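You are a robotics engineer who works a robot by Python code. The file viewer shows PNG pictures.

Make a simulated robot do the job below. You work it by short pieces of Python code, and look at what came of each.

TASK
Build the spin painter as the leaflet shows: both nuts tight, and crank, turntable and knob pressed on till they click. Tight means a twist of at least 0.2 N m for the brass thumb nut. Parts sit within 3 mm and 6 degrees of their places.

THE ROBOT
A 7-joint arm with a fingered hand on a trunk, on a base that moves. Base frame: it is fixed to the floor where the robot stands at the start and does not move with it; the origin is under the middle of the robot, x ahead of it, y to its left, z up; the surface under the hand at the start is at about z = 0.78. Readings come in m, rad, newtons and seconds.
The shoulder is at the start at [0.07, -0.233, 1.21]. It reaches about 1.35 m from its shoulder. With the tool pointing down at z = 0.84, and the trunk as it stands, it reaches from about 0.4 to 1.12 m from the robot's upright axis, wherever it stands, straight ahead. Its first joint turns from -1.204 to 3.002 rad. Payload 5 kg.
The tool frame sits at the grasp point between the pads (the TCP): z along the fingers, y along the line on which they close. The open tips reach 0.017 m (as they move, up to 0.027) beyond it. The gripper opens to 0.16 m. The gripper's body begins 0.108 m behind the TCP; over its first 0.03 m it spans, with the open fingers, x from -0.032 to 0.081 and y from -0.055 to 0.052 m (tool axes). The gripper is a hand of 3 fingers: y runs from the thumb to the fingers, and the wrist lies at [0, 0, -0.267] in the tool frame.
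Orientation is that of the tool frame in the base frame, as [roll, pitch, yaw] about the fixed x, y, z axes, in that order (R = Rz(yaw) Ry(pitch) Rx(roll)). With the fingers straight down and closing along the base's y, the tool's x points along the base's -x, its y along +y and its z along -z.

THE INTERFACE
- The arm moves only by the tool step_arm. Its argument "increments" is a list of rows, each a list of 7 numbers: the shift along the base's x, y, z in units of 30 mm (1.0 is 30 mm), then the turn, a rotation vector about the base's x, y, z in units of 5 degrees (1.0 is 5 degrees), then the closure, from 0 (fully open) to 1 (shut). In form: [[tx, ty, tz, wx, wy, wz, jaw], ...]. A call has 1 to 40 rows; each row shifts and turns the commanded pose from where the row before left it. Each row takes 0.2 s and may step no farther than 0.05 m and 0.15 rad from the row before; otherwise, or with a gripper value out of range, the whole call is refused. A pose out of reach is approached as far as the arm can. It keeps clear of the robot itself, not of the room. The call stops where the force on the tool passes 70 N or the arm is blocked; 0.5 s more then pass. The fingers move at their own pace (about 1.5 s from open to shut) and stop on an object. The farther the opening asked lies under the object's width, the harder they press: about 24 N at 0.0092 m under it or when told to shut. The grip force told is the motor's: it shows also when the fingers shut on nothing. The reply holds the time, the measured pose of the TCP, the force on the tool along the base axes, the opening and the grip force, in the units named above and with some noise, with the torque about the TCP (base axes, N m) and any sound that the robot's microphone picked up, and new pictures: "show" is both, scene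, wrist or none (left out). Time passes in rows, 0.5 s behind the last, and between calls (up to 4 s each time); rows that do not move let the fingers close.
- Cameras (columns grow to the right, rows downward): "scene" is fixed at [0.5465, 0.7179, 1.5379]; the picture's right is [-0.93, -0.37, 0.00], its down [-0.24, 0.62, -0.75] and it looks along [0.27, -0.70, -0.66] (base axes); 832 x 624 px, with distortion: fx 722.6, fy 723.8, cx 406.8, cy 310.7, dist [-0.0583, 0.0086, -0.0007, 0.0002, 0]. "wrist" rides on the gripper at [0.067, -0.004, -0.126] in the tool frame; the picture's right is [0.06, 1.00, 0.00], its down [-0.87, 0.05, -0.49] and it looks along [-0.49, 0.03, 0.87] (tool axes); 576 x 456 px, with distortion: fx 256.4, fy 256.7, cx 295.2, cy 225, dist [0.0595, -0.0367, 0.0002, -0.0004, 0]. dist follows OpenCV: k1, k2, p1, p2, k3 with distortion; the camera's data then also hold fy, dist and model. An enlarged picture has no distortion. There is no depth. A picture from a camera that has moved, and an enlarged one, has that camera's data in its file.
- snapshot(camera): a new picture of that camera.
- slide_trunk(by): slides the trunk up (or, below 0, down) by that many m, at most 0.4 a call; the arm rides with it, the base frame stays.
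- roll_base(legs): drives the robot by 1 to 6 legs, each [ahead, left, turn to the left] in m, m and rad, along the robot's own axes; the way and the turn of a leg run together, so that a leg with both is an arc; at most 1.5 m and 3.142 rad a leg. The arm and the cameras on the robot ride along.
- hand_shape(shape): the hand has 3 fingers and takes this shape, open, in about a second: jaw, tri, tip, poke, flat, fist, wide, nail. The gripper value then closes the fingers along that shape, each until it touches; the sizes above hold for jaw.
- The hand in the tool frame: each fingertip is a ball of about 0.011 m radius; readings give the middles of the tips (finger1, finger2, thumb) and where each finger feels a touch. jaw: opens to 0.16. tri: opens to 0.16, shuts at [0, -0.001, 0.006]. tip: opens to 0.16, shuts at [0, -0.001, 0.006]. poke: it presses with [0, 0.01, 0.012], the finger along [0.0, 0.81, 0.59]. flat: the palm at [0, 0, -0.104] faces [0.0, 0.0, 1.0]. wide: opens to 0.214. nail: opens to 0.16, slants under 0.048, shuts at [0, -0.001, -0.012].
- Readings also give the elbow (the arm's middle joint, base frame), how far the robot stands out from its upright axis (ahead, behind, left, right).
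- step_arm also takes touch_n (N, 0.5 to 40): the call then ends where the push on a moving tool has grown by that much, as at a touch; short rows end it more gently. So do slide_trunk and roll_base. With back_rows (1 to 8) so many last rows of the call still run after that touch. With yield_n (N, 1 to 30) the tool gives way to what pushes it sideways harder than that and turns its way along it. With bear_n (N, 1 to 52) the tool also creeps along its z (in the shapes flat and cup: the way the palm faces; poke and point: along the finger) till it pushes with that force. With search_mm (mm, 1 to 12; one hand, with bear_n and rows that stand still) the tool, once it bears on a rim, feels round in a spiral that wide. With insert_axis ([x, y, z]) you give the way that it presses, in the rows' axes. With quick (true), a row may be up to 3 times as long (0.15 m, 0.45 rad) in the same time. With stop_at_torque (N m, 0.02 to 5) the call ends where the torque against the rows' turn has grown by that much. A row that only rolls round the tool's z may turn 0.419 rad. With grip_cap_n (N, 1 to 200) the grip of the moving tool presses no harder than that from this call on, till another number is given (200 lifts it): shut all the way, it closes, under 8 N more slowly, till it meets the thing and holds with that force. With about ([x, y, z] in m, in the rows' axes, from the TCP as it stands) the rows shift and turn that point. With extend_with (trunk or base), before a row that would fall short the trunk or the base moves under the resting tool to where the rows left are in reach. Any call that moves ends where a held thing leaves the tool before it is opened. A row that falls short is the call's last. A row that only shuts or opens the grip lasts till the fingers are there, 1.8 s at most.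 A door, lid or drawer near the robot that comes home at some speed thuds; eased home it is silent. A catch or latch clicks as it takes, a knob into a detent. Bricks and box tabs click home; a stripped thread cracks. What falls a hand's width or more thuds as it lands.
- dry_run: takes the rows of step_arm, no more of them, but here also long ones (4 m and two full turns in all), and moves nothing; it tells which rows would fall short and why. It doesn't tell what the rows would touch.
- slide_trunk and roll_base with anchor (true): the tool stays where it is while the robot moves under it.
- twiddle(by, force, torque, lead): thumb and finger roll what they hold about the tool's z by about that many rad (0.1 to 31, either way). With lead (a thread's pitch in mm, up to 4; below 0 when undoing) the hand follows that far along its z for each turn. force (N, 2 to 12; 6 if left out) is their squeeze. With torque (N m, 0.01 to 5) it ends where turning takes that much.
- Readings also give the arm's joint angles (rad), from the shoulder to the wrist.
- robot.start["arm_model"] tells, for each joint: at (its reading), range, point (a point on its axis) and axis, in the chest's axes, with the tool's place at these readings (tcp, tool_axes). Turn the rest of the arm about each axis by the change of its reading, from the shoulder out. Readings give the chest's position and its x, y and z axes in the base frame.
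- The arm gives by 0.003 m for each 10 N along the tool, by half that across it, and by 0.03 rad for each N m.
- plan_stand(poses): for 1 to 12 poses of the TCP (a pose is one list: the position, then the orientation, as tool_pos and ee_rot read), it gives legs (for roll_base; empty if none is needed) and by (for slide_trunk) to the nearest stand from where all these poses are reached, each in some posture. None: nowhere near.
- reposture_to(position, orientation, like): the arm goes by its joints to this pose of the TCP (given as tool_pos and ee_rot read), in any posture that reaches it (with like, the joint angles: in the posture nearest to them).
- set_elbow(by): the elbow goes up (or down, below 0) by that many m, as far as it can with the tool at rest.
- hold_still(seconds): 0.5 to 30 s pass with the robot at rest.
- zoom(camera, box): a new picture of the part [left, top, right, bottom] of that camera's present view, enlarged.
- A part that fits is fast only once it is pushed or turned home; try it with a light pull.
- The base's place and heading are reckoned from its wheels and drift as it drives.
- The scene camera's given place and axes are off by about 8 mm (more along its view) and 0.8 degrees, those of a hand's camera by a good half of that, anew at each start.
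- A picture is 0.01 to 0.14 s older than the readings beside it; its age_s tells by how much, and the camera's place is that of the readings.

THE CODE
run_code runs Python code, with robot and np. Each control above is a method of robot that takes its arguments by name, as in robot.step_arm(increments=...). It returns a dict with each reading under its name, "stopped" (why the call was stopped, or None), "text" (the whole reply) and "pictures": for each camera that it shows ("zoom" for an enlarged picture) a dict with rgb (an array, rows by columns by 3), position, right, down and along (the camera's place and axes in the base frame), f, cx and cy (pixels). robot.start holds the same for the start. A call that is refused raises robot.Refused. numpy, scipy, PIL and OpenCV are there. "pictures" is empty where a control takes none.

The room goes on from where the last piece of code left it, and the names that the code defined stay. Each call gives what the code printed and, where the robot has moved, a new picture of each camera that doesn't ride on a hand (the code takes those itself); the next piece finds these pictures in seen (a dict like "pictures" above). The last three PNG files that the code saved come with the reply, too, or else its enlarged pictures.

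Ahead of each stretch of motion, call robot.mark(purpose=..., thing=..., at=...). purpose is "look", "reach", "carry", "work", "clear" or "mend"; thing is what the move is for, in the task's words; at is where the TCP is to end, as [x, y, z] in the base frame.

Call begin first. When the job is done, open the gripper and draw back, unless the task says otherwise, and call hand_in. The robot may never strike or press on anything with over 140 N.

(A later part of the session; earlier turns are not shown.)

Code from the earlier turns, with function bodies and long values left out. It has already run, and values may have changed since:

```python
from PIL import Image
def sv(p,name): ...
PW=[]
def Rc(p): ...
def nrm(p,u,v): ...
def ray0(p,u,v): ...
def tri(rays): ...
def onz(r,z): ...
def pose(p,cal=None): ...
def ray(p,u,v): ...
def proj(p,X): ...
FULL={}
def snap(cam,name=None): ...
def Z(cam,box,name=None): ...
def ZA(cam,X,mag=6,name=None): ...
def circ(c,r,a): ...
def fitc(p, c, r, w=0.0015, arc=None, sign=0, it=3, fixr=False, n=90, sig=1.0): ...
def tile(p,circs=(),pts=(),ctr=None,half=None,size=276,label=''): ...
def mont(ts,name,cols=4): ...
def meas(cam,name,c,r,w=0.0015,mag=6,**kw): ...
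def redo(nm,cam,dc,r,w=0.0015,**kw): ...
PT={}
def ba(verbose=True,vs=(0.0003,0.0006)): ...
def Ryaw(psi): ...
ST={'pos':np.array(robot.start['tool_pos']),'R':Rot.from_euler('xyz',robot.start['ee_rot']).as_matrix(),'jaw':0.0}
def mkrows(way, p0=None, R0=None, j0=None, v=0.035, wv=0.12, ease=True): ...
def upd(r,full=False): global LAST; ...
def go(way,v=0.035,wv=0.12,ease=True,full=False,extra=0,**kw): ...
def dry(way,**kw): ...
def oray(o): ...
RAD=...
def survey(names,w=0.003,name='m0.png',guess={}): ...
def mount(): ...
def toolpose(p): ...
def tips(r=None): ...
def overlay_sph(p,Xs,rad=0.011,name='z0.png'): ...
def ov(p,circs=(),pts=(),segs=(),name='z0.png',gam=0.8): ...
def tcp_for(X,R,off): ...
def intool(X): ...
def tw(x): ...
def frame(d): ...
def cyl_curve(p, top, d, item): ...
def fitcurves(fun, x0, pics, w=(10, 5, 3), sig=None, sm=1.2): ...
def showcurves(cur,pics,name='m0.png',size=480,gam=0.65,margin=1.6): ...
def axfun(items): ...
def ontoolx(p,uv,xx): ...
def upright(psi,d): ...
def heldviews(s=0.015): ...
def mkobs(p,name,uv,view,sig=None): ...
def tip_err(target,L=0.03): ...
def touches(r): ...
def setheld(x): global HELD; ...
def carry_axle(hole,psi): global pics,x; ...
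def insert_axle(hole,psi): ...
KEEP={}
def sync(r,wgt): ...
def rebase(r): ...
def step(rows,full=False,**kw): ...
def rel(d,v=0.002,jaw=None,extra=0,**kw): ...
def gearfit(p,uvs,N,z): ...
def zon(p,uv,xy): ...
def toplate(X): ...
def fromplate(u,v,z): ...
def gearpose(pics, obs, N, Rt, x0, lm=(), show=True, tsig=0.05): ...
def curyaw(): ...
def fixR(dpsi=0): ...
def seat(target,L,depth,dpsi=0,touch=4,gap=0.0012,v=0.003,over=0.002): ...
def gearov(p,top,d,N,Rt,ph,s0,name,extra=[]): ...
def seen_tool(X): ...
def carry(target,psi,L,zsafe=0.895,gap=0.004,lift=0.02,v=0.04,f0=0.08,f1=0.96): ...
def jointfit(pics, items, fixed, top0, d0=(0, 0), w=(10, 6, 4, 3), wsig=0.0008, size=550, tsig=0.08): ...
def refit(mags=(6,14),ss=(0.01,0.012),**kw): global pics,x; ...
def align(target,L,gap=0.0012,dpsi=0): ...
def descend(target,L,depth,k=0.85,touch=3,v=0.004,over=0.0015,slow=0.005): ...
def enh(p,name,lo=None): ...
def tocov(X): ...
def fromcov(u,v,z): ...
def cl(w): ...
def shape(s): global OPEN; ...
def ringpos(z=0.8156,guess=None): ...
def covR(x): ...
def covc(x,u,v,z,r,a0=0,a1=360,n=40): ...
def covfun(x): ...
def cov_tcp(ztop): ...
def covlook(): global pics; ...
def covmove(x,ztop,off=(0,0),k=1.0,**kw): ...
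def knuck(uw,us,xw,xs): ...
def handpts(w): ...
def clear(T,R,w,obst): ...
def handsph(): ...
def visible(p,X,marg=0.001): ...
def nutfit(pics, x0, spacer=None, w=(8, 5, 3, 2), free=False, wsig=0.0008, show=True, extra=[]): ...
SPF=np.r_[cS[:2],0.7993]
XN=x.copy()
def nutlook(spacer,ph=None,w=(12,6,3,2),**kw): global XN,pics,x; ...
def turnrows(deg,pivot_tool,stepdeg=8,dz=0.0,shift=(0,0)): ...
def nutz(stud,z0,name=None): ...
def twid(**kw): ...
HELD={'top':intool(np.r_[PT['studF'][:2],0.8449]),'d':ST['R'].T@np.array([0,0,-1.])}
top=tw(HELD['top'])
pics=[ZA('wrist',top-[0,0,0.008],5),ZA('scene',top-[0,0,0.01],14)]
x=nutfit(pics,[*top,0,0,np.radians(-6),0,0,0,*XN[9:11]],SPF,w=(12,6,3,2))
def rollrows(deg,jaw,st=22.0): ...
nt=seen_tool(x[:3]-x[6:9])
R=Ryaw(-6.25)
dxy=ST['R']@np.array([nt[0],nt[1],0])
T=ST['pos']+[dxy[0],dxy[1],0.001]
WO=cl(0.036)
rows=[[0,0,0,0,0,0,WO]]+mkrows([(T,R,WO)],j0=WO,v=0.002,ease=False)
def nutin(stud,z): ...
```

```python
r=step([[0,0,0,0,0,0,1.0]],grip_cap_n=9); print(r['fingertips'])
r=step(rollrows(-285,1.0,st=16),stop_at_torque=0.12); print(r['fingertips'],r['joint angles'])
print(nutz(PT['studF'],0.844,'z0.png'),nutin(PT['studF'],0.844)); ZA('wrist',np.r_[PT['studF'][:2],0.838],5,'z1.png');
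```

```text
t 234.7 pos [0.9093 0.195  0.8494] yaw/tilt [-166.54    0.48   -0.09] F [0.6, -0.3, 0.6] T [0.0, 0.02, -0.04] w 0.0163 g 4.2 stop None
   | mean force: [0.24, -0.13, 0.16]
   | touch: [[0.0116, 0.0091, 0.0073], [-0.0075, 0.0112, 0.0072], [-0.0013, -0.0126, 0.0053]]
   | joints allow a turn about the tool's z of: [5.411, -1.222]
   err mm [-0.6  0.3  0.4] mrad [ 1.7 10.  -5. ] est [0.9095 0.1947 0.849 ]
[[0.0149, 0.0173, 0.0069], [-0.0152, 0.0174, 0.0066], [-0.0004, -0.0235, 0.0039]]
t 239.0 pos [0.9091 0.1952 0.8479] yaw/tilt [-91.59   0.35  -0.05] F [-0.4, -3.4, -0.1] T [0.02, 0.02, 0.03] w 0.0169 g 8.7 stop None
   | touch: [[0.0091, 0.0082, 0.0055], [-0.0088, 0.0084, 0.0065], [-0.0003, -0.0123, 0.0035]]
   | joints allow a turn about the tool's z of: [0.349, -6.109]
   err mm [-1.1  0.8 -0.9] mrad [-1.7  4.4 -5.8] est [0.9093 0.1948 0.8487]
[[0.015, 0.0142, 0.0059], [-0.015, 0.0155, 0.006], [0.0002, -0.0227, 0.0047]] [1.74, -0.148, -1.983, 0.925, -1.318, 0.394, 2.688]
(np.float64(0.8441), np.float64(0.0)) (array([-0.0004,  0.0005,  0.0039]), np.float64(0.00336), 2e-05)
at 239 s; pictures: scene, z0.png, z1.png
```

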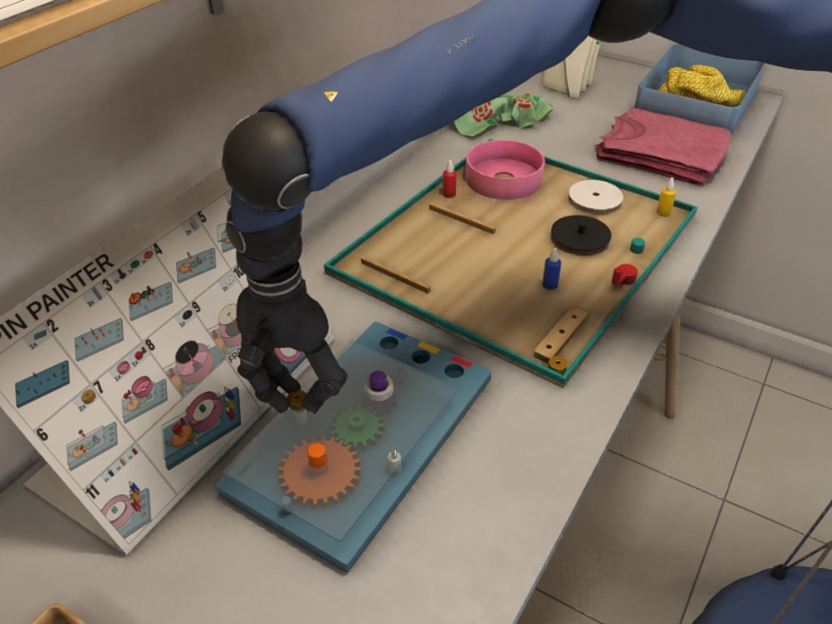

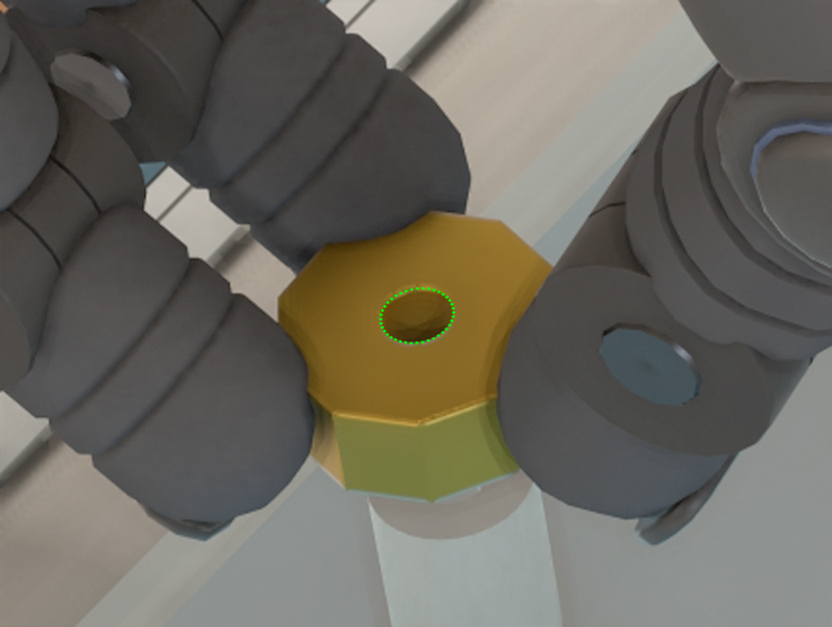

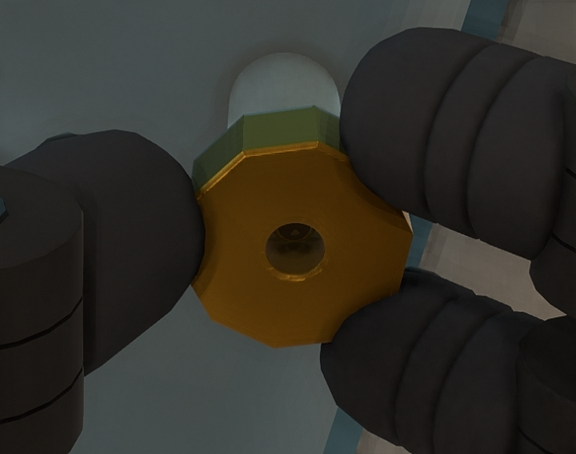

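```python
def stroke(stud,z,shift=(0,0,0),back=285,fwd=285,tq=0.12):
    r=step([[*(float(s)/0.03 for s in shift),0,0,0,WO],[0,0,0,0,0,0,WO]]+rollrows(back,WO))
    r=step([[0,0,0,0,0,0,1.0]],grip_cap_n=9)
    r=step(rollrows(-fwd,1.0,st=16),stop_at_torque=tq); zz=nutz(stud,z); print('>>> nut z',zz,nutin(stud,zz[0])); return r,zz[0]
import io,contextlib
zz=0.8441
for i in range(3):
    r,zz=stroke(PT['studF'],zz-0.0006,shift=(0,-0.0004 if i==0 else 0,-0.0004))
    if r['stopped']: break
nutz(PT['studF'],zz,'z0.png');
```

```text
t 243.7 pos [0.9081 0.1948 0.8479] yaw/tilt [-166.34    0.81   -0.2 ] F [-0.1, 0.0, -0.1] T [-0.02, -0.01, 0.01] w 0.0364 g 0.1 stop None
   | joints allow a turn about the tool's z of: [5.411, -1.047]
   err mm [-1.6  1.  -0.5] mrad [ 0.3  9.7 -1.7] est [0.909  0.1946 0.8482]
t 245.2 pos [0.9081 0.1944 0.8475] yaw/tilt [-166.51    0.83   -0.23] F [-0.4, -0.7, 0.4] T [0.01, -0.01, 0.0] w 0.0191 g 4.5 stop None
   | mean force: [0.03, 0.11, 0.26]
   | touch: [[0.0104, 0.0097, 0.0057], [-0.0088, 0.011, 0.0056], [-0.0013, -0.0124, 0.0049]]
   | joints allow a turn about the tool's z of: [5.411, -1.047]
   err mm [-1.6  0.6 -0.9] mrad [-0.3 10.1 -4.6] est [0.9088 0.1946 0.848 ]
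t 249.6 pos [0.9085 0.195  0.8485] yaw/tilt [-91.3    0.71  -0.23] F [0.1, -0.7, -0.3] T [0.0, -0.05, 0.03] w 0.0177 g 7.1 stop None
   | touch: [[0.008, 0.0089, 0.0059], [-0.0093, 0.009, 0.0063], [0.0005, -0.0116, 0.004]]
   | joints allow a turn about the tool's z of: [0.349, -6.109]
   err mm [-1.5  1.  -0.1] mrad [-7.   2.3 -0.7] est [0.9087 0.1947 0.8481]
>>> nut z (np.float64(0.8431), np.float64(0.0001)) (array([-0.0007,  0.0004,  0.0054]), np.float64(0.00338), 2e-05)
t 254.2 pos [0.909  0.1934 0.8474] yaw/tilt [-166.37    1.2    -0.26] F [0.7, 0.0, -0.9] T [-0.01, 0.01, 0.02] w 0.0367 g 0.1 stop None
   | joints allow a turn about the tool's z of: [5.411, -1.047]
   err mm [-0.8  0.2 -0.3] mrad [-0.2  8.8 -2.2] est [0.9088 0.1945 0.8477]
t 255.7 pos [0.9089 0.1941 0.8488] yaw/tilt [-166.48    1.07   -0.24] F [0.7, -2.1, 0.1] T [-0.01, -0.02, 0.03] w 0.0206 g 4.0 stop None
   | mean force: [0.07, 0.11, 0.11]
   | touch: [[0.0099, 0.009, 0.0071], -, [-0.0015, -0.0127, 0.0051]]
   | joints allow a turn about the tool's z of: [5.411, -1.047]
   err mm [-0.7  0.3  0.8] mrad [ 0.   6.7 -4.2] est [0.9089 0.1945 0.848 ]
t 260.0 pos [0.9086 0.1954 0.8481] yaw/tilt [-91.32   1.47   0.03] F [-1.4, 0.1, -0.4] T [0.04, -0.01, 0.04] w 0.0181 g 6.1 stop None
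   | touch: [[0.0094, 0.0085, 0.0057], [-0.0096, 0.0085, 0.0052], [0.0006, -0.0117, 0.0045]]
   | joints allow a turn about the tool's z of: [0.349, -6.109]
   err mm [-1.   1.3  0.3] mrad [-0.8  7.6 -1.2] est [0.9089 0.1947 0.8481]
>>> nut z (np.float64(0.8425), np.float64(0.0)) (array([-0.0009,  0.0004,  0.0056]), np.float64(0.00337), 2e-05)
t 264.6 pos [0.9091 0.1951 0.8475] yaw/tilt [-166.04    1.66   -0.24] F [0.3, -0.7, 1.1] T [0.05, 0.01, 0.02] w 0.0363 g 0.0 stop None
   | joints allow a turn about the tool's z of: [5.411, -1.047]
   err mm [-0.3  1.1 -0.1] mrad [2.  6.8 3.5] est [0.9091 0.1948 0.8476]
t 265.9 pos [0.9087 0.1944 0.8467] yaw/tilt [-166.41    1.71   -0.23] F [0.2, 0.4, 0.7] T [-0.02, -0.02, 0.0] w 0.0188 g 5.4 stop None
   | mean force: [0.09, -0.32, 0.25]
   | touch: [[0.0103, 0.0079, 0.0064], [-0.0086, 0.0116, 0.0074], [-0.0018, -0.0135, 0.005]]
   | joints allow a turn about the tool's z of: [5.411, -1.047]
   err mm [-0.5  0.5 -0.9] mrad [ 2.2  7.6 -2.9] est [0.9092 0.1947 0.8474]
t 270.2 pos [0.9089 0.1946 0.8486] yaw/tilt [-91.58   1.52  -0.37] F [-1.5, -1.1, 0.0] T [-0.02, -0.01, 0.02] w 0.017 g 7.0 stop None
   | touch: [[0.0088, 0.0095, 0.0055], [-0.0091, 0.0102, 0.0052], [0.0001, -0.0123, 0.0053]]
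   | joints allow a turn about the tool's z of: [0.349, -6.109]
   err mm [-1.3  1.1  0.5] mrad [-7.8 -0.4 -5.7] est [0.909  0.1948 0.8476]
>>> nut z (np.float64(0.8418), np.float64(0.0)) (array([-0.0013,  0.0007,  0.0068]), np.float64(0.0034), 2e-05)
at 270 s; pictures: scene, z0.png
```

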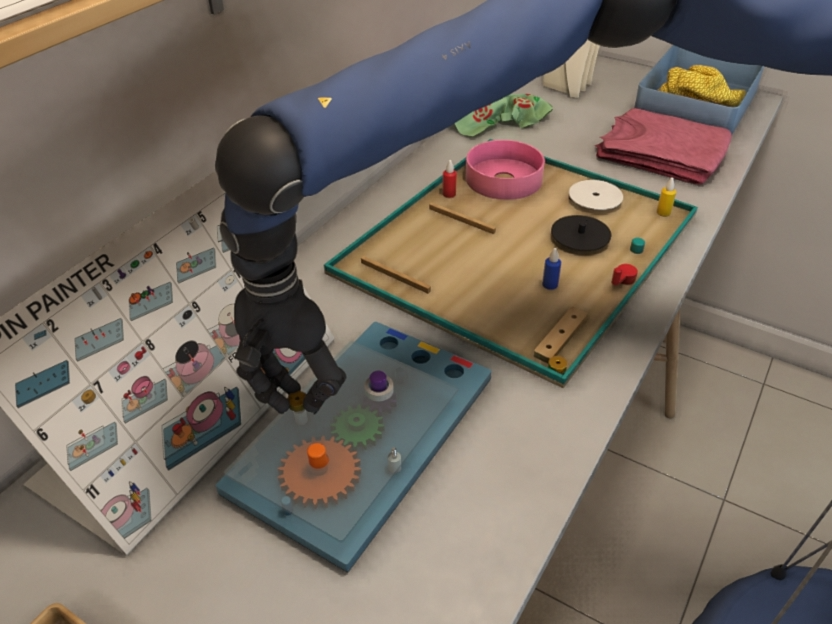

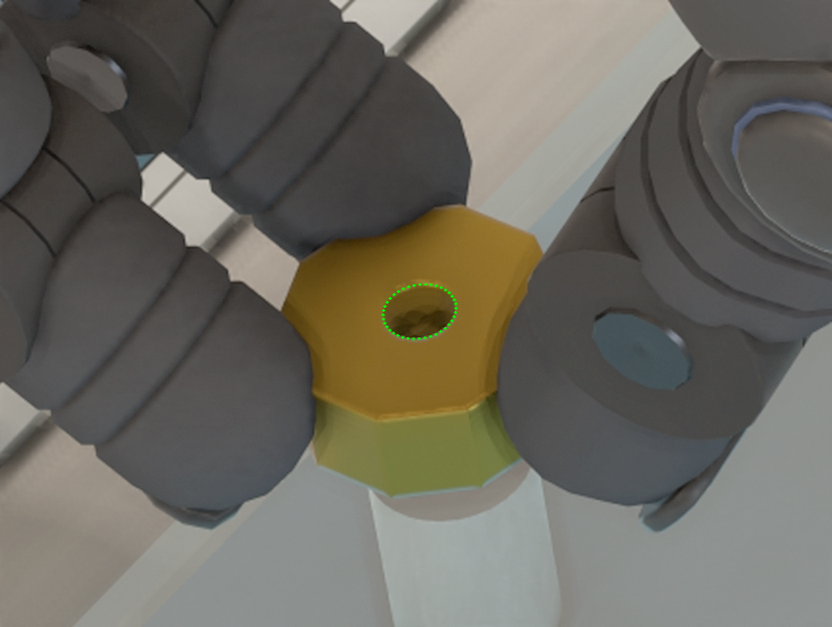

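```python
def rollrows(deg,jaw,st=22.0,ease=True):
    n=int(np.ceil(abs(deg)/st)); wts=np.ones(n+1 if ease else n)
    if ease: wts[0]=wts[-1]=0.5
    return [[0,0,0,0,0,float(deg*w/wts.sum()/5),jaw] for w in wts]
def square(dpos,jaw):
    z=ST['R'][:,2]; ax=np.cross(z,[0,0,-1.]); return [*(float(v)/0.03 for v in dpos),*(float(v) for v in np.degrees(ax)/5),jaw]
rows=[[0,0,0,0,0,0,WO],square((0,0,-0.0006),WO)]+rollrows(200,WO)
r=step(rows); print(nutin(PT['studF'],0.8418))
r=step([[0,0,0,0,0,0,1.0]]*2,grip_cap_n=24); print(r['fingertips'])
y0=curyaw()
r=step(rollrows(-190,1.0,st=5,ease=False),stop_at_torque=0.28); print(r['fingertips'],'turned',curyaw()-y0)
print(nutz(PT['studF'],0.8415,'z0.png'))
```

```text
t 274.0 pos [0.9105 0.1937 0.8469] yaw/tilt [109.02   0.39  -0.18] F [0.0, -0.7, -0.4] T [-0.03, 0.04, 0.0] w 0.0367 g 0.1 stop None
   | joints allow a turn about the tool's z of: [3.84, -2.618]
   err mm [ 0.5  0.1 -0.3] mrad [0.4 3.  4.7] est [0.9094 0.1946 0.8469]
(array([0.0001, 0.0008, 0.0051]), np.float64(0.00341), 2e-05)
t 275.7 pos [0.9086 0.195  0.8461] yaw/tilt [108.64   0.52  -0.14] F [-0.1, 0.0, 0.3] T [-0.02, 0.04, -0.02] w 0.0164 g 17.2 stop None
   | mean force: [-0.23, -0.11, 0.23]
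   | touch: [[0.0096, 0.0099, 0.0078], [-0.0088, 0.0108, 0.0056], [0.0, -0.0134, 0.0051]]
   | joints allow a turn about the tool's z of: [3.84, -2.618]
   err mm [-0.9  1.  -1. ] mrad [ 0.9  5.2 -2. ] est [0.9093 0.1947 0.8466]
[[0.015, 0.0157, 0.0056], [-0.0149, 0.0156, 0.0056], [0.0004, -0.0216, 0.0053]]
t 282.6 pos [0.908  0.1948 0.8464] yaw/tilt [-14.16   0.06   0.05] F [-1.6, -2.5, 0.0] T [-0.06, -0.02, 0.14] w 0.0149 g 24.1 stop stopped in row 26: the torque grew by the amount asked; the commanded pose is now the measured one
   | touch: [[0.0099, 0.0072, 0.0054], [-0.0095, 0.0087, 0.0066], [0.0007, -0.0127, 0.0051]]
   | joints allow a turn about the tool's z of: [1.745, -4.712]
   | stopped in row 26: the torque grew by the amount asked; the commanded pose is now the measured one
[[0.0148, 0.0119, 0.0056], [-0.0156, 0.0154, 0.0059], [-0.0004, -0.0201, 0.0033]] turned -122.85854521364386
(np.float64(0.8412), np.float64(0.0))
at 283 s; pictures: scene, z0.png
```

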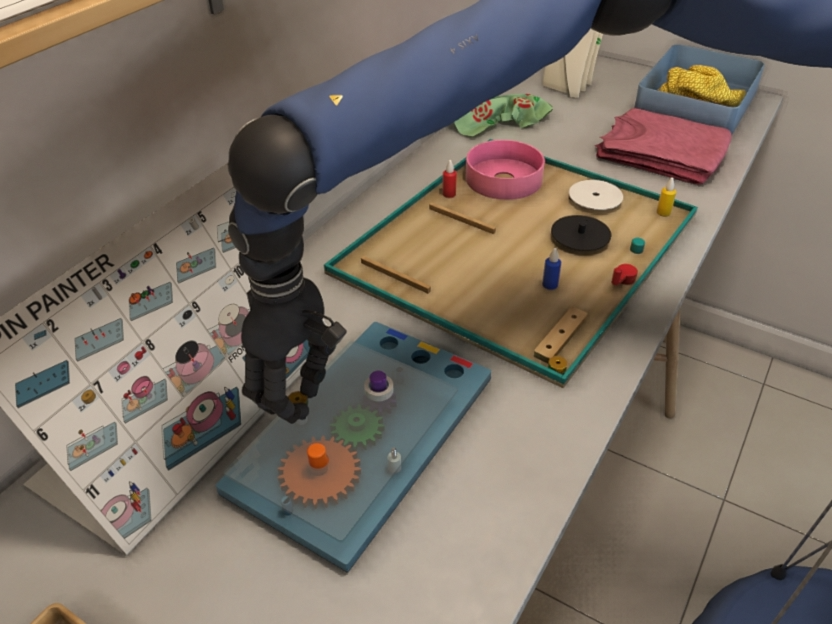

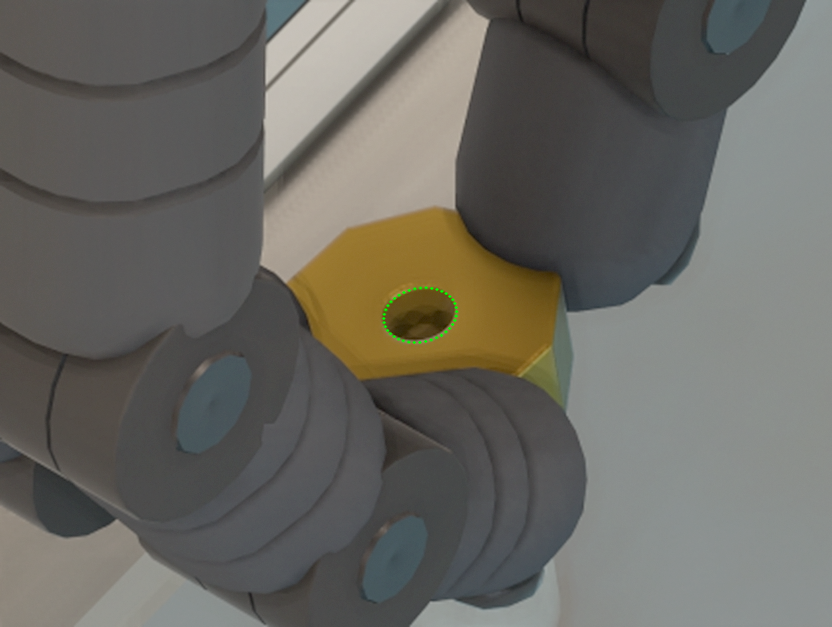

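```python
def nutphase(stud,z=0.8416):
    p=ZA('wrist',np.r_[stud[:2],z-0.004],5); return p
pA=nutphase(PT['studF'])
r=step(rollrows(-4,1.0,st=1.4,ease=False),stop_at_torque=0.22); print(r['ft_torque'])
pB=nutphase(PT['studF']); mont([pA['rgb'],pB['rgb']],'m0.png',2)
```

```text
t 283.9 pos [0.9068 0.1944 0.8468] yaw/tilt [-18.06   0.27   0.15] F [-1.9, -2.4, 0.4] T [-0.03, 0.0, 0.29] w 0.015 g 24.2 stop None
   | touch: [[0.0093, 0.0074, 0.005], [-0.0101, 0.0099, 0.0055], [0.0014, -0.0125, 0.0048]]
   | joints allow a turn about the tool's z of: [1.571, -4.887]
   err mm [-0.9 -0.3  0.3] mrad [1.7 3.7 1.7] est [0.9078 0.1949 0.8463]
[-0.03, 0.0, 0.29]
at 284 s; pictures: scene, m0.png
```

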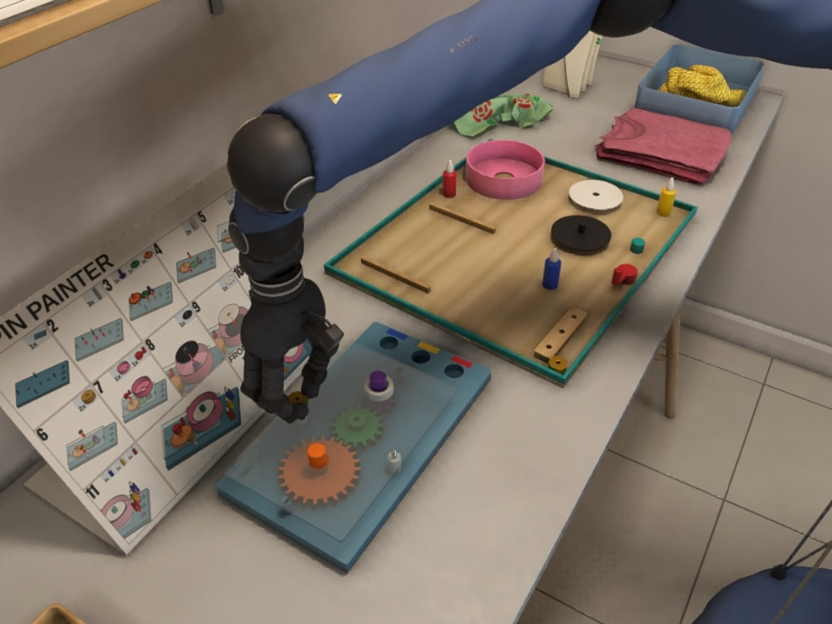

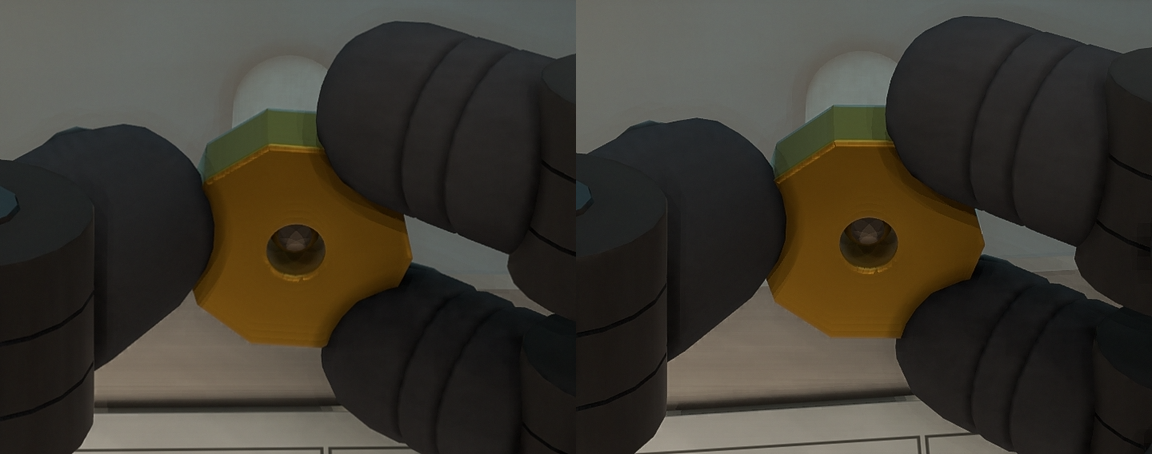

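```python
import inspect
p=snap('scene','z0.png'); w=snap('wrist','z1.png')
ZA('scene',[0.60,-0.10,0.79],4,'z2.png')
print([k for k in KEEP]); print(PT)
```

```text
['blue_w', 'green_w', 'sp1_w', 'nut1_w', 'atpur', 'tt_w', 'ttpin_w', 'covc_w', 'sp1view', 'crank_w', 'crank_w2', 'nut1_w2', 'wall_w', 'sp2view', 'nut2_w', 'paper_w', 'sp2bview', 'bowl_w', 'red_w']
{'green': array([ 0.73474147, -0.22162754,  0.80849728]), 'h_grn': array([0.83126804, 0.18444296, 0.80015438]), 'h_org': array([0.84705965, 0.26292948, 0.80016448]), 'h_pur': array([0.82102746, 0.13346441, 0.80015939]), 'nut2': array([ 0.83459392, -0.39316754,  0.80228186]), 'ring': array([ 0.86101365, -0.30809709,  0.81560998]), 'sp2': array([ 0.73054184, -0.36104824,  0.8105869 ]), 'wb': array([0.85401699, 0.01863492, 0.79920717]), 'wr': array([0.74615777, 0.04032974, 0.79922068]), 'wy': array([0.80013168, 0.02948045, 0.79921636]), 'nut1': array([ 0.61219709, -0.02373015,  0.80228076]), 'ax1': array([ 0.63171298, -0.05227546,  0.81699049]), 'ax2': array([ 0.62082134, -0.09087932,  0.81698367]), 'ax3': array([ 0.60993275, -0.12962821,  0.81698751]), 'topA': array([ 0.62832405, -0.05178067,  0.86245656]), 'topB': array([0.8448922 , 0.2634699 , 0.83542823]), 'studF': array([0.90884602, 0.19433516, 0.83793927]), 'sp1': array([ 0.5963905 , -0.17737052,  0.81058423]), 'studN': array([0.7636627 , 0.2234789 , 0.83794384]), 'sp2b': array([ 0.7191, -0.4476,  0.8108])}
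at 284 s; pictures: z0.png, z1.png, z2.png
```

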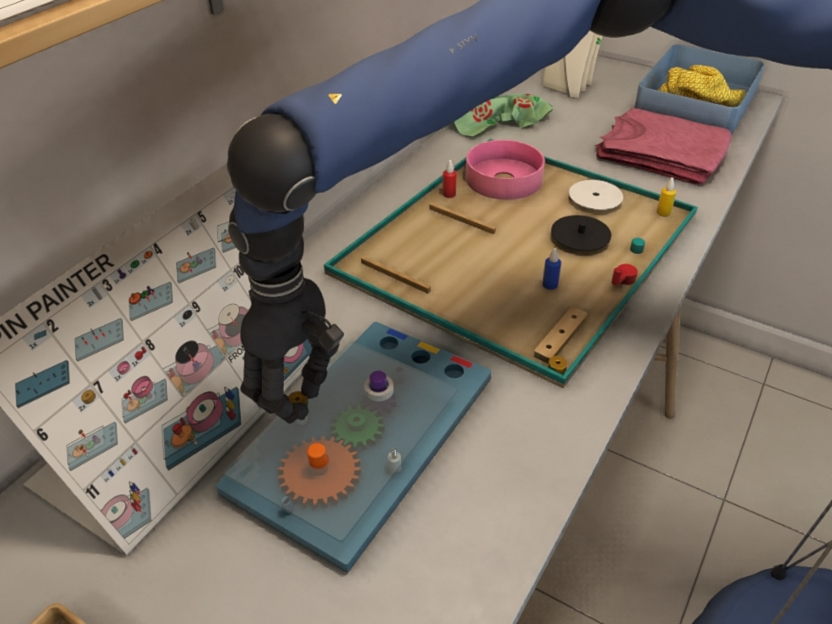

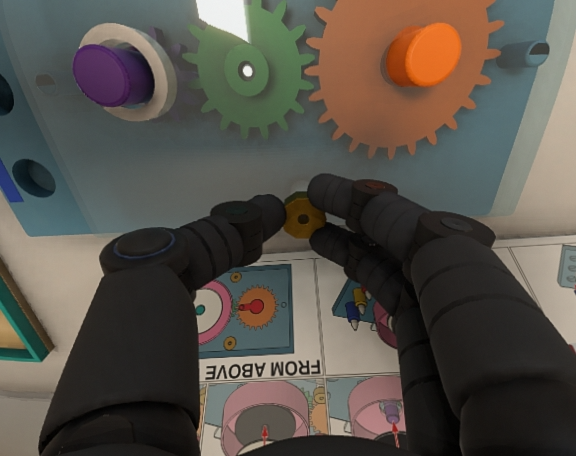

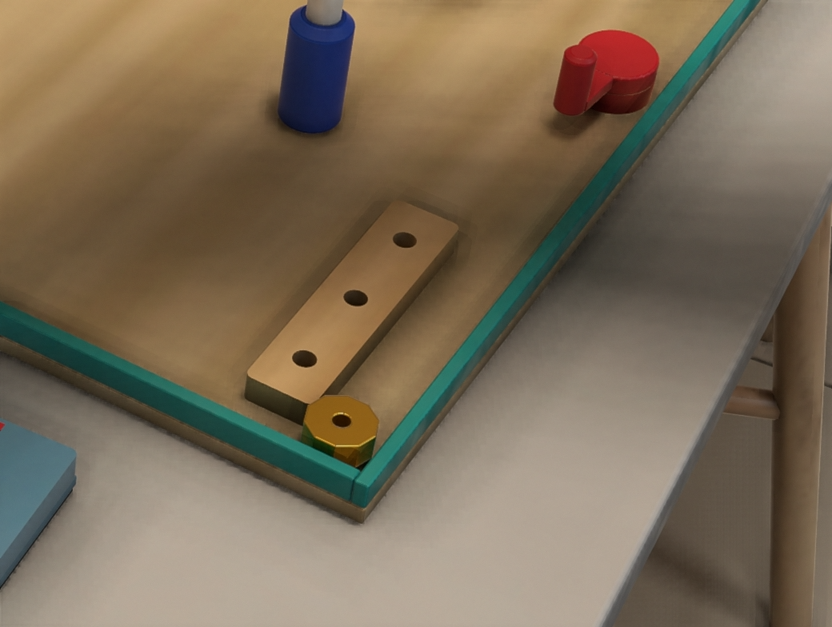

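```python
TA=np.array([0.6012,-0.0042]); TU=np.array([0.5806,-0.0748])-TA; TU/=np.linalg.norm(TU); TN=np.array([-TU[1],TU[0]])
def un(u,n,z): return np.r_[TA+u*TU+n*TN,z]
def toun(X): q=np.array(X)[:2]-TA; return np.array([q@TU,q@TN])
print(TU,TN,toun(PT['nut1']),[toun(PT[k]).round(4) for k in('ax1','ax2','ax3')])
p=ZA('scene',un(0.09,0.02,0.799),5)
blk=[un(0.018,0.0295,0.799),un(0.142,0.0295,0.799),un(0.142,0.0555,0.799),un(0.018,0.0555,0.799)]
segs=[(un(0,0,0.799),un(0.25,0,0.799)),(un(0,0,0.799),un(0,0.1,0.799))]+[(blk[i],blk[(i+1)%4]) for i in range(4)]
ov(p,[(PT['nut1'],0.0136),([0.5633,-0.2313,0.828],0.007)],segs=segs,name='z0.png')
for i,k in enumerate(['nut1_w2','wall_w']):
    ov(KEEP[k],[(PT['nut1'],0.0136)],segs=segs,name='z%d.png'%(i+1))
R=Ryaw(140); THB=np.array([0,-0.092,0.005])
T=tcp_for(un(-0.0085,0.0155,0.8117),R,THB); print(T)
dry([(ST['pos']+[0,0,0.045],None),(T+[0,0,0.07],Ryaw(60)),(T+[0,0,0.07],R),(T,R),(tcp_for(un(0.14,0.008,0.806),R,THB),R),(un(0.16,0.026,0.83),Ryaw(190)),(un(0.16,0.026,0.807),Ryaw(190))])
```

```text
[-0.28010443 -0.95996954] [ 0.95996954 -0.28010443] [0.01566802 0.01602735] [array([0.0376, 0.0428]), array([0.0777, 0.0431]), array([0.118 , 0.0435])]
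[ 0.55932396 -0.07085797  0.8167    ]
every row is in reach
fingertips at the last pose, as now bent (base frame): [[0.599, -0.174, 0.802], [0.57, -0.183, 0.801], [0.579, -0.144, 0.803]]
at 284 s; pictures: scene, z0.png, z1.png, z2.png
```

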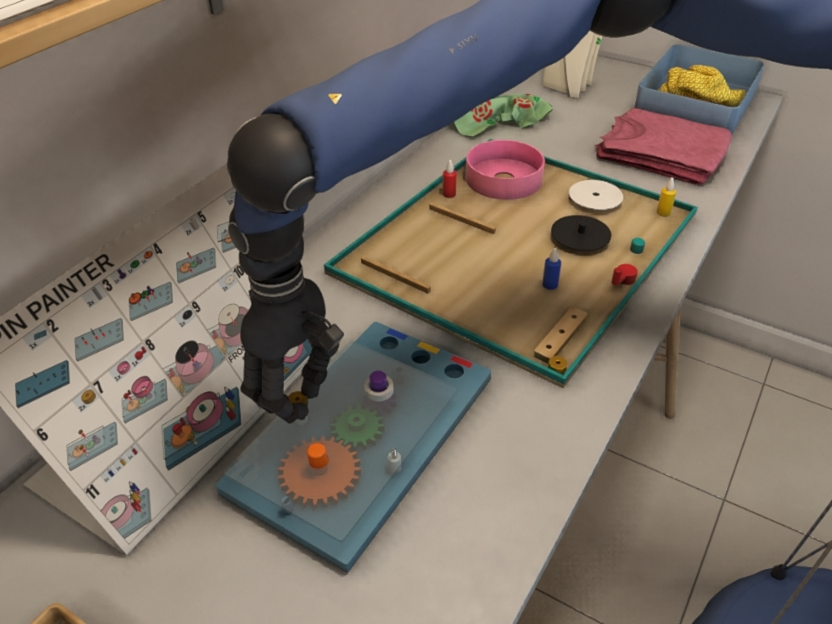

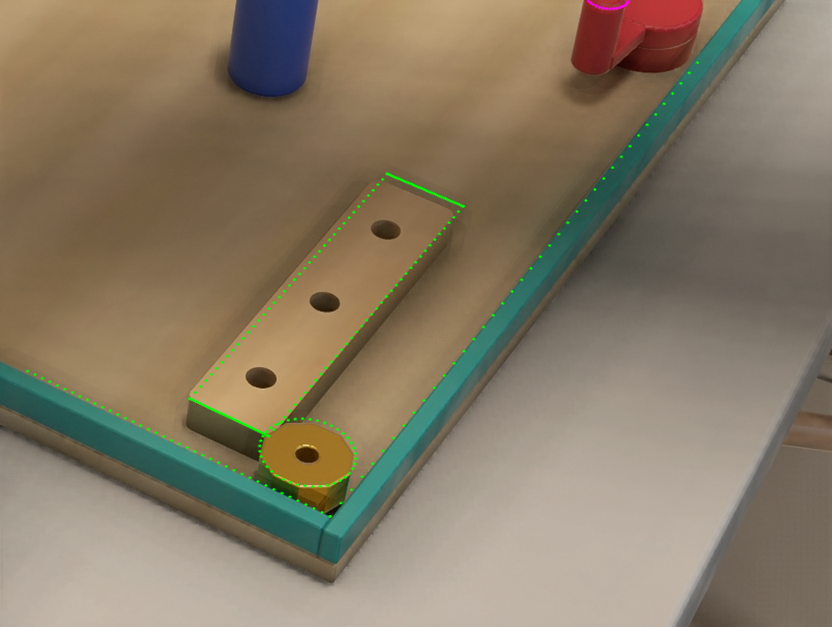

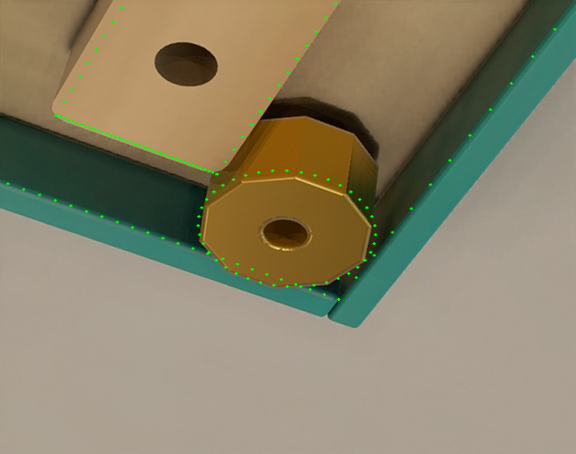

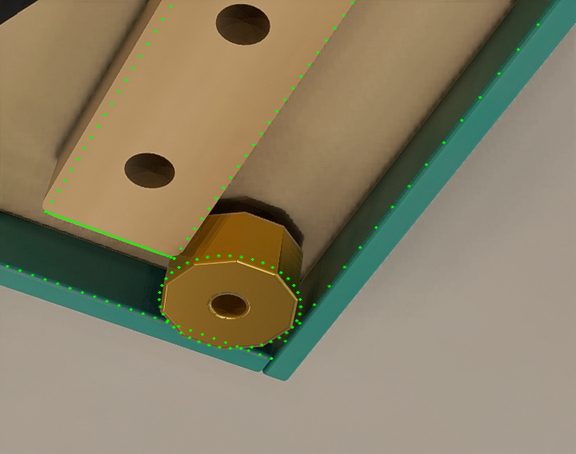

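```python
p0=ST['pos'].copy()
robot.mark(purpose='clear',thing='brass thumb nut (far stud)',at=[float(v) for v in p0+[0,0,0.035]])
step([[0,0,0,0,0,0,WO]])
R=Ryaw(140); T=tcp_for(un(-0.009,0.0155,0.8117),R,THB)
robot.mark(purpose='reach',thing='second brass thumb nut in the tray corner',at=[float(v) for v in T])
way=[(p0+[0,0,0.015],None,WO,0.012),(p0+[-0.012,-0.008,0.045],Ryaw(-12),WO,0.022),(np.r_[(p0+0.3*(T-p0))[:2],0.90],Ryaw(30),0.6),(np.r_[(p0+0.92*(T-p0))[:2],0.875],Ryaw(131),0.0),(T+[0,0,0.03],R,0.0,0.018),(T+[0,0,0.007],R,0.0,0.011)]
r=go(way,v=0.04,wv=0.14,extra=1)
print(r['fingertips'])
tb=tw(THB); print(toun(tb),tb[2])
segs=[(un(0,0,0.799),un(0.25,0,0.799)),(un(0,0,0.799),un(0,0.1,0.799)),(un(0.018,0.0295,0.799),un(0.138,0.0295,0.799))]
ov(ZA('wrist',un(0.01,0.015,0.805),4),[(PT['nut1'],0.0136),(tb,0.0118)],segs=segs,name='z1.png')
ov(ZA('scene',un(0.01,0.015,0.805),8),[(PT['nut1'],0.0136),(tb,0.0118)],segs=segs,name='z2.png')
sv(FULL['wrist'],'z0.png')
```

```text
t 285.4 pos [0.9084 0.1932 0.8471] yaw/tilt [-18.51   0.24   0.15] F [0.3, -0.2, 0.1] T [0.01, -0.04, -0.01] w 0.0369 g 0.1 stop None
   | mean force: [-0.85, -0.47, -0.81]
   | joints allow a turn about the tool's z of: [1.571, -4.887]
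   err mm [ 0.6 -1.4  1. ] mrad [ 1.7  3.2 -6.1] est [0.908  0.1945 0.8465]
t 291.2 pos [ 0.5603 -0.068   0.8251] yaw/tilt [139.79   0.21   0.37] F [0.2, -0.1, 0.4] T [0.0, -0.01, -0.02] w 0.1587 g 0.1 stop None
   | joints allow a turn about the tool's z of: [3.665, -2.269]
   err mm [0.6 1.6 1.5] mrad [ 5.1  2.3 -5.1] est [ 0.5599 -0.0691  0.8244]
[[0.0149, 0.0907, 0.0062], [-0.0153, 0.09, 0.0052], [0.0003, -0.0924, 0.0034]]
[-0.01031547  0.01570156] 0.8196002284149257
at 291 s; pictures: scene, z1.png, z2.png, z0.png
```

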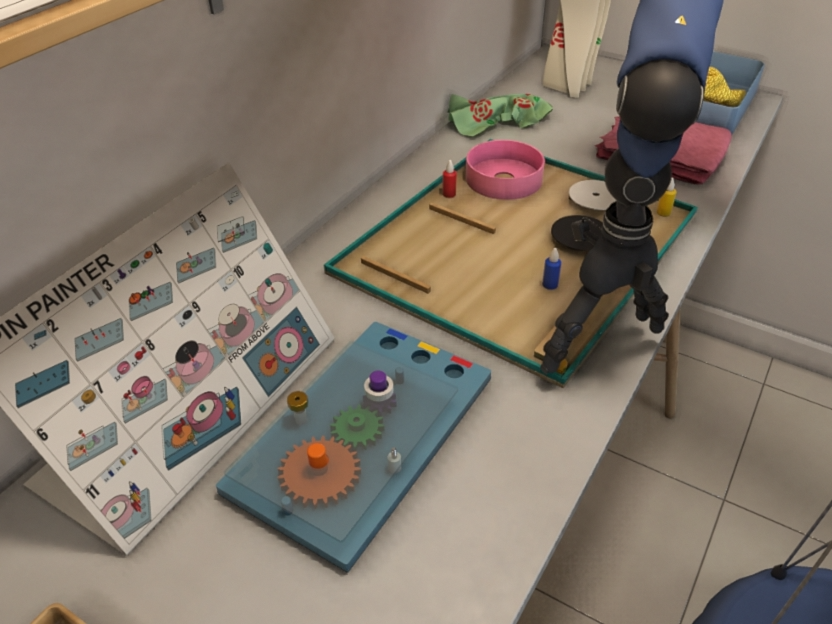

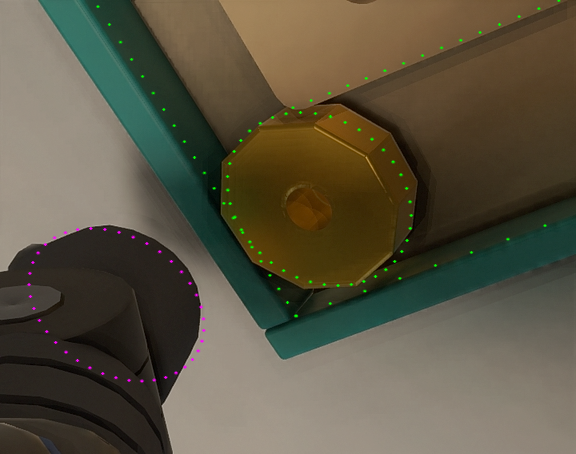

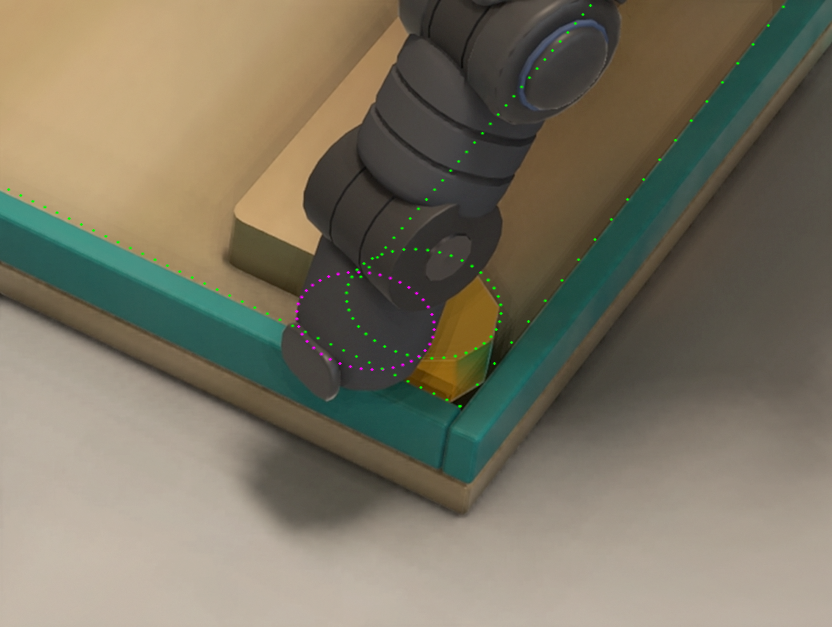

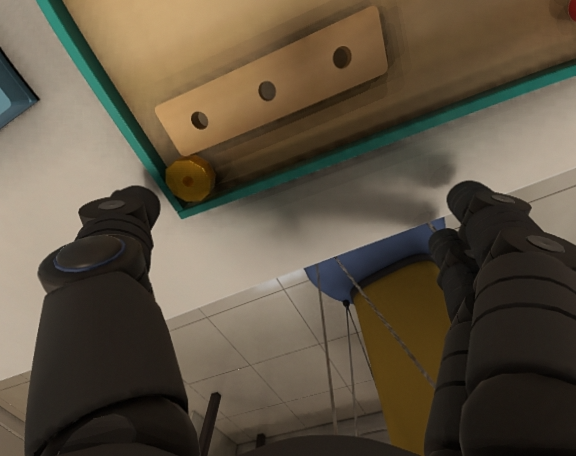

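```python
R=ST['R'].copy(); R=Ryaw(140)
def th(u,n,z,v,R=R): return (tcp_for(un(u,n,z),R,THB),R,None,v)
robot.mark(purpose='work',thing='second brass thumb nut: slide it out of the corner',at=[float(v) for v in th(0.135,0.0095,0.808,0)[0]])
r=go([th(-0.0095,0.0157,0.8122,0.004),th(0.013,0.0153,0.8122,0.004),th(0.030,0.0148,0.805,0.005),th(0.040,0.0147,0.805,0.005)],ease=False,touch_n=3)
print(touches(r))
def pushlook(u):
    tb=tw(THB); print('thumb',toun(tb).round(4),tb[2].round(4))
    segs=[(un(0,0,0.799),un(0.25,0,0.799)),(un(0,0,0.799),un(0,0.1,0.799)),(un(0.018,0.0295,0.799),un(0.138,0.0295,0.799))]
    global PW,PS
    PW=ZA('wrist',un(u,0.015,0.805),3); PS=ZA('scene',un(u,0.015,0.805),8)
    ov(PW,[(tb,0.0118)],segs=segs,name='z1.png'); ov(PS,[(tb,0.0118)],segs=segs,name='z2.png')
pushlook(0.055)
```

```text
t 293.9 pos [ 0.5502 -0.0962  0.8175] yaw/tilt [139.64  -0.17   0.41] F [0.7, -0.7, 2.8] T [0.22, -0.19, -0.07] w 0.1599 g 0.1 stop stopped in row 11: the force on the tool changed by as much as was asked; the commanded pose now lies on the row's line, as far along as the tool got
   | touch: [-, -, [-0.0013, -0.0922, 0.0155]]
   | joints allow a turn about the tool's z of: [3.665, -2.269]
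   | stopped in row 11: the force on the tool changed by as much as was asked; the commanded pose now lies on the row's line, as far along as the tool got
[None, None, [-0.0013, -0.0922, 0.0155]]
thumb [0.0189 0.0149] 0.8131
at 294 s; pictures: scene, z1.png, z2.png
```

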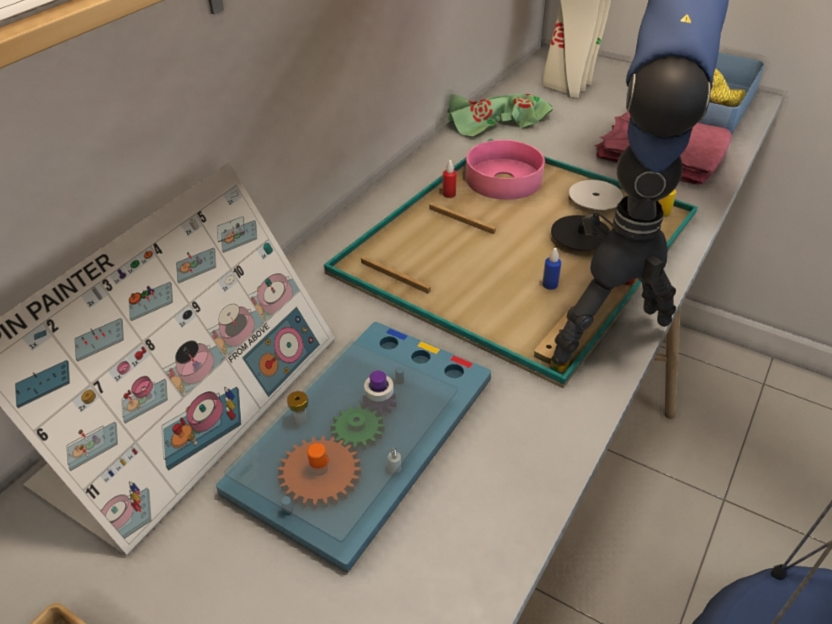

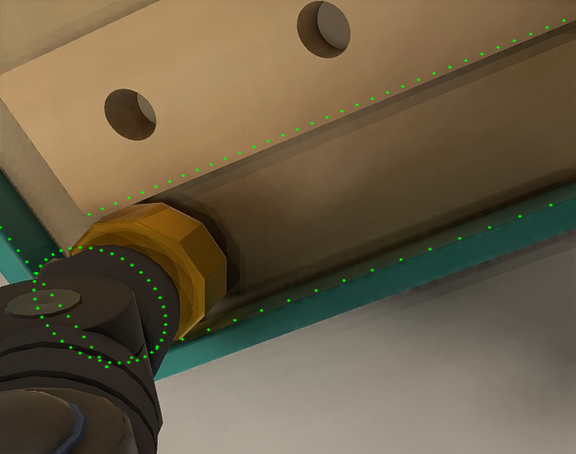

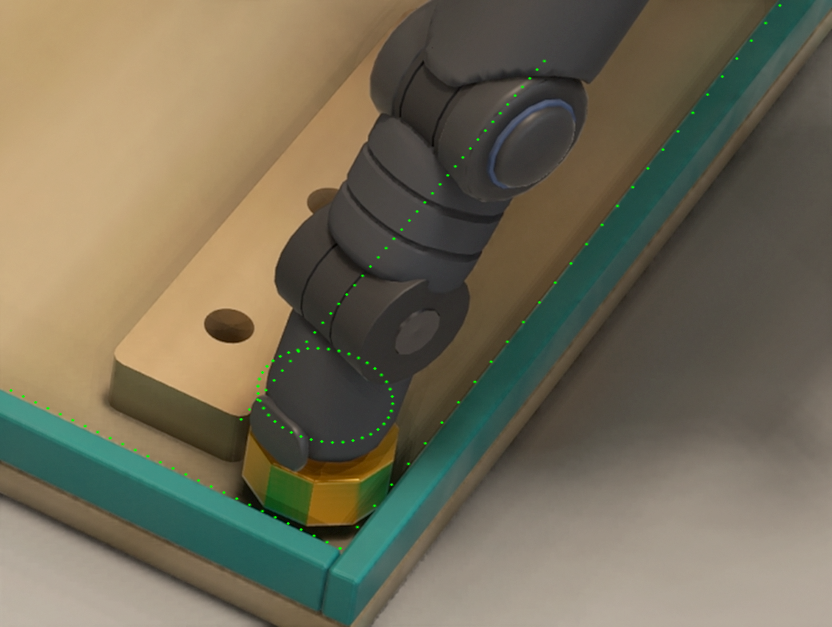

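```python
p=ZA('scene',[*PT['studF'][:2],0.835],16); ov(p,[([*PT['studF'][:2],0.8412],0.0136),([*PT['studF'][:2],0.8272],0.008)],name='z0.png',gam=0.6)
k='nut2_w'; Image.fromarray(enh(KEEP[k],None)).save('z1.png')
p=ZA('scene',un(0.02,0.015,0.798),16); ov(p,[(un(0.020,0.0155,0.8023),0.0136),(un(0.020,0.0155,0.7916),0.0136)],name='z2.png',gam=0.6)
r=robot.hold_still(seconds=0.5) if False else None
print(LAST['text'])
```

```text
t: 293.9
tool_pos: [0.5518, -0.0976, 0.8173]
ee_rot: [-3.136, 0.001, -0.704]
ft_force: [0.7, -0.7, 2.8]
ft_torque: [0.22, -0.19, -0.07]
gripper_width: 0.1599
grasp_force: 0.1
shape: tip
fingertips: [[0.0149, 0.0907, 0.0062], [-0.0153, 0.09, 0.0052], [0.0001, -0.0914, 0.0056]]
touch: [-, -, [-0.0013, -0.0922, 0.0155]]
joint angles: [2.0, 0.463, -2.203, 2.286, -1.002, 0.017, -0.73]
elbow: [0.549, -0.4566, 1.4088]
joints allow a turn about the tool's z of: [3.665, -2.269]
trunk travel left (down, up): [-0.604, 0.336]
robot x, y, heading: [0.0023, 0.0015, -0.001]
stands out: [0.637, 0.28, 0.28, 0.555]
chest position: [0.0063, -0.0041, 1.2137]
chest axes: [[1.0, -0.0001, -0.0042], [0.0002, 1.0, 0.003], [0.0042, -0.003, 1.0]]
stopped in row 11: the force on the tool changed by as much as was asked; the commanded pose now lies on the row's line, as far along as the tool got
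at 294 s; pictures: z0.png, z1.png, z2.png
```

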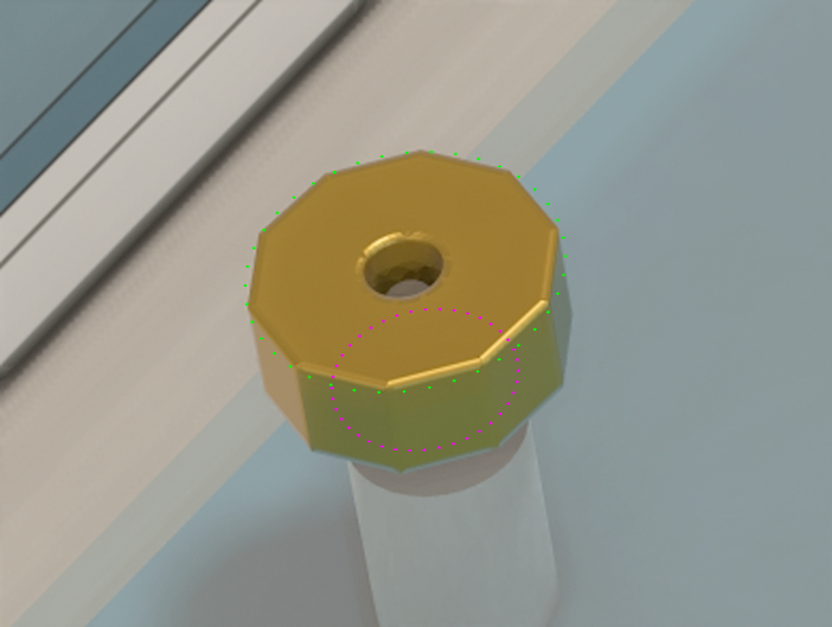

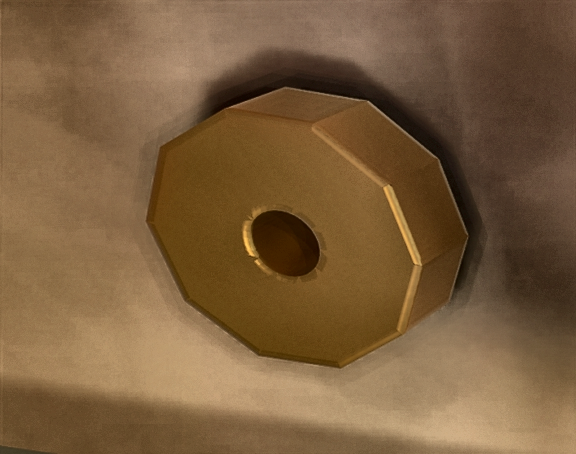

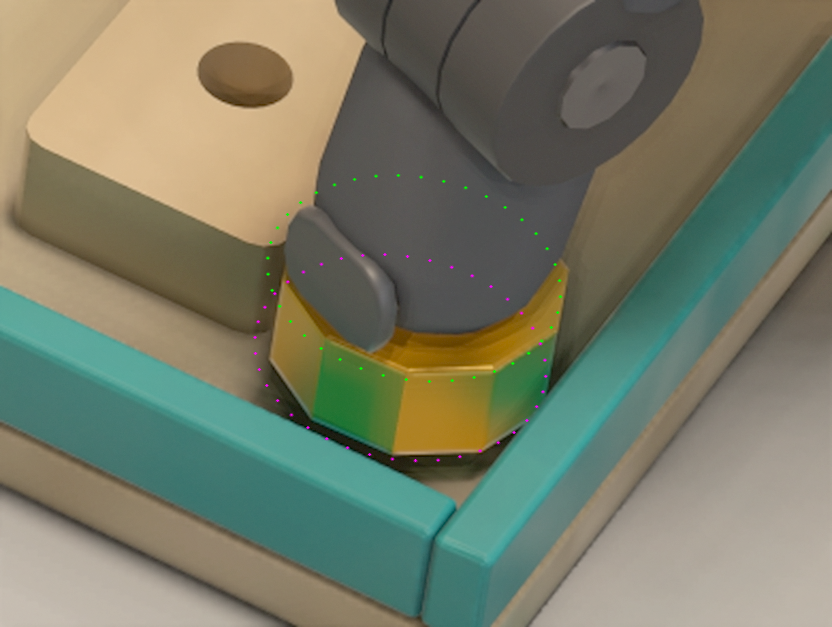

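```python
rows=[[*(float(v) for v in TU*d/0.03),0,0,0,0,0.0] for d in (0.002,0.004,0.005,0.005,0.004)]
r=step(rows,bear_n=2.5); print(touches(r))
pushlook(0.045)
```

```text
t 295.3 pos [ 0.5452 -0.115   0.8168] yaw/tilt [139.79  -0.15   0.37] F [1.3, 0.9, 1.3] T [0.13, -0.12, 0.05] w 0.1591 g 0.0 stop None
   | touch: [-, -, [-0.0004, -0.0923, 0.0157]]
   | joints allow a turn about the tool's z of: [3.665, -2.269]
[None, None, [-0.0004, -0.0923, 0.0157]]
thumb [0.0379 0.0148] 0.8124
at 295 s; pictures: scene, z1.png, z2.png
```

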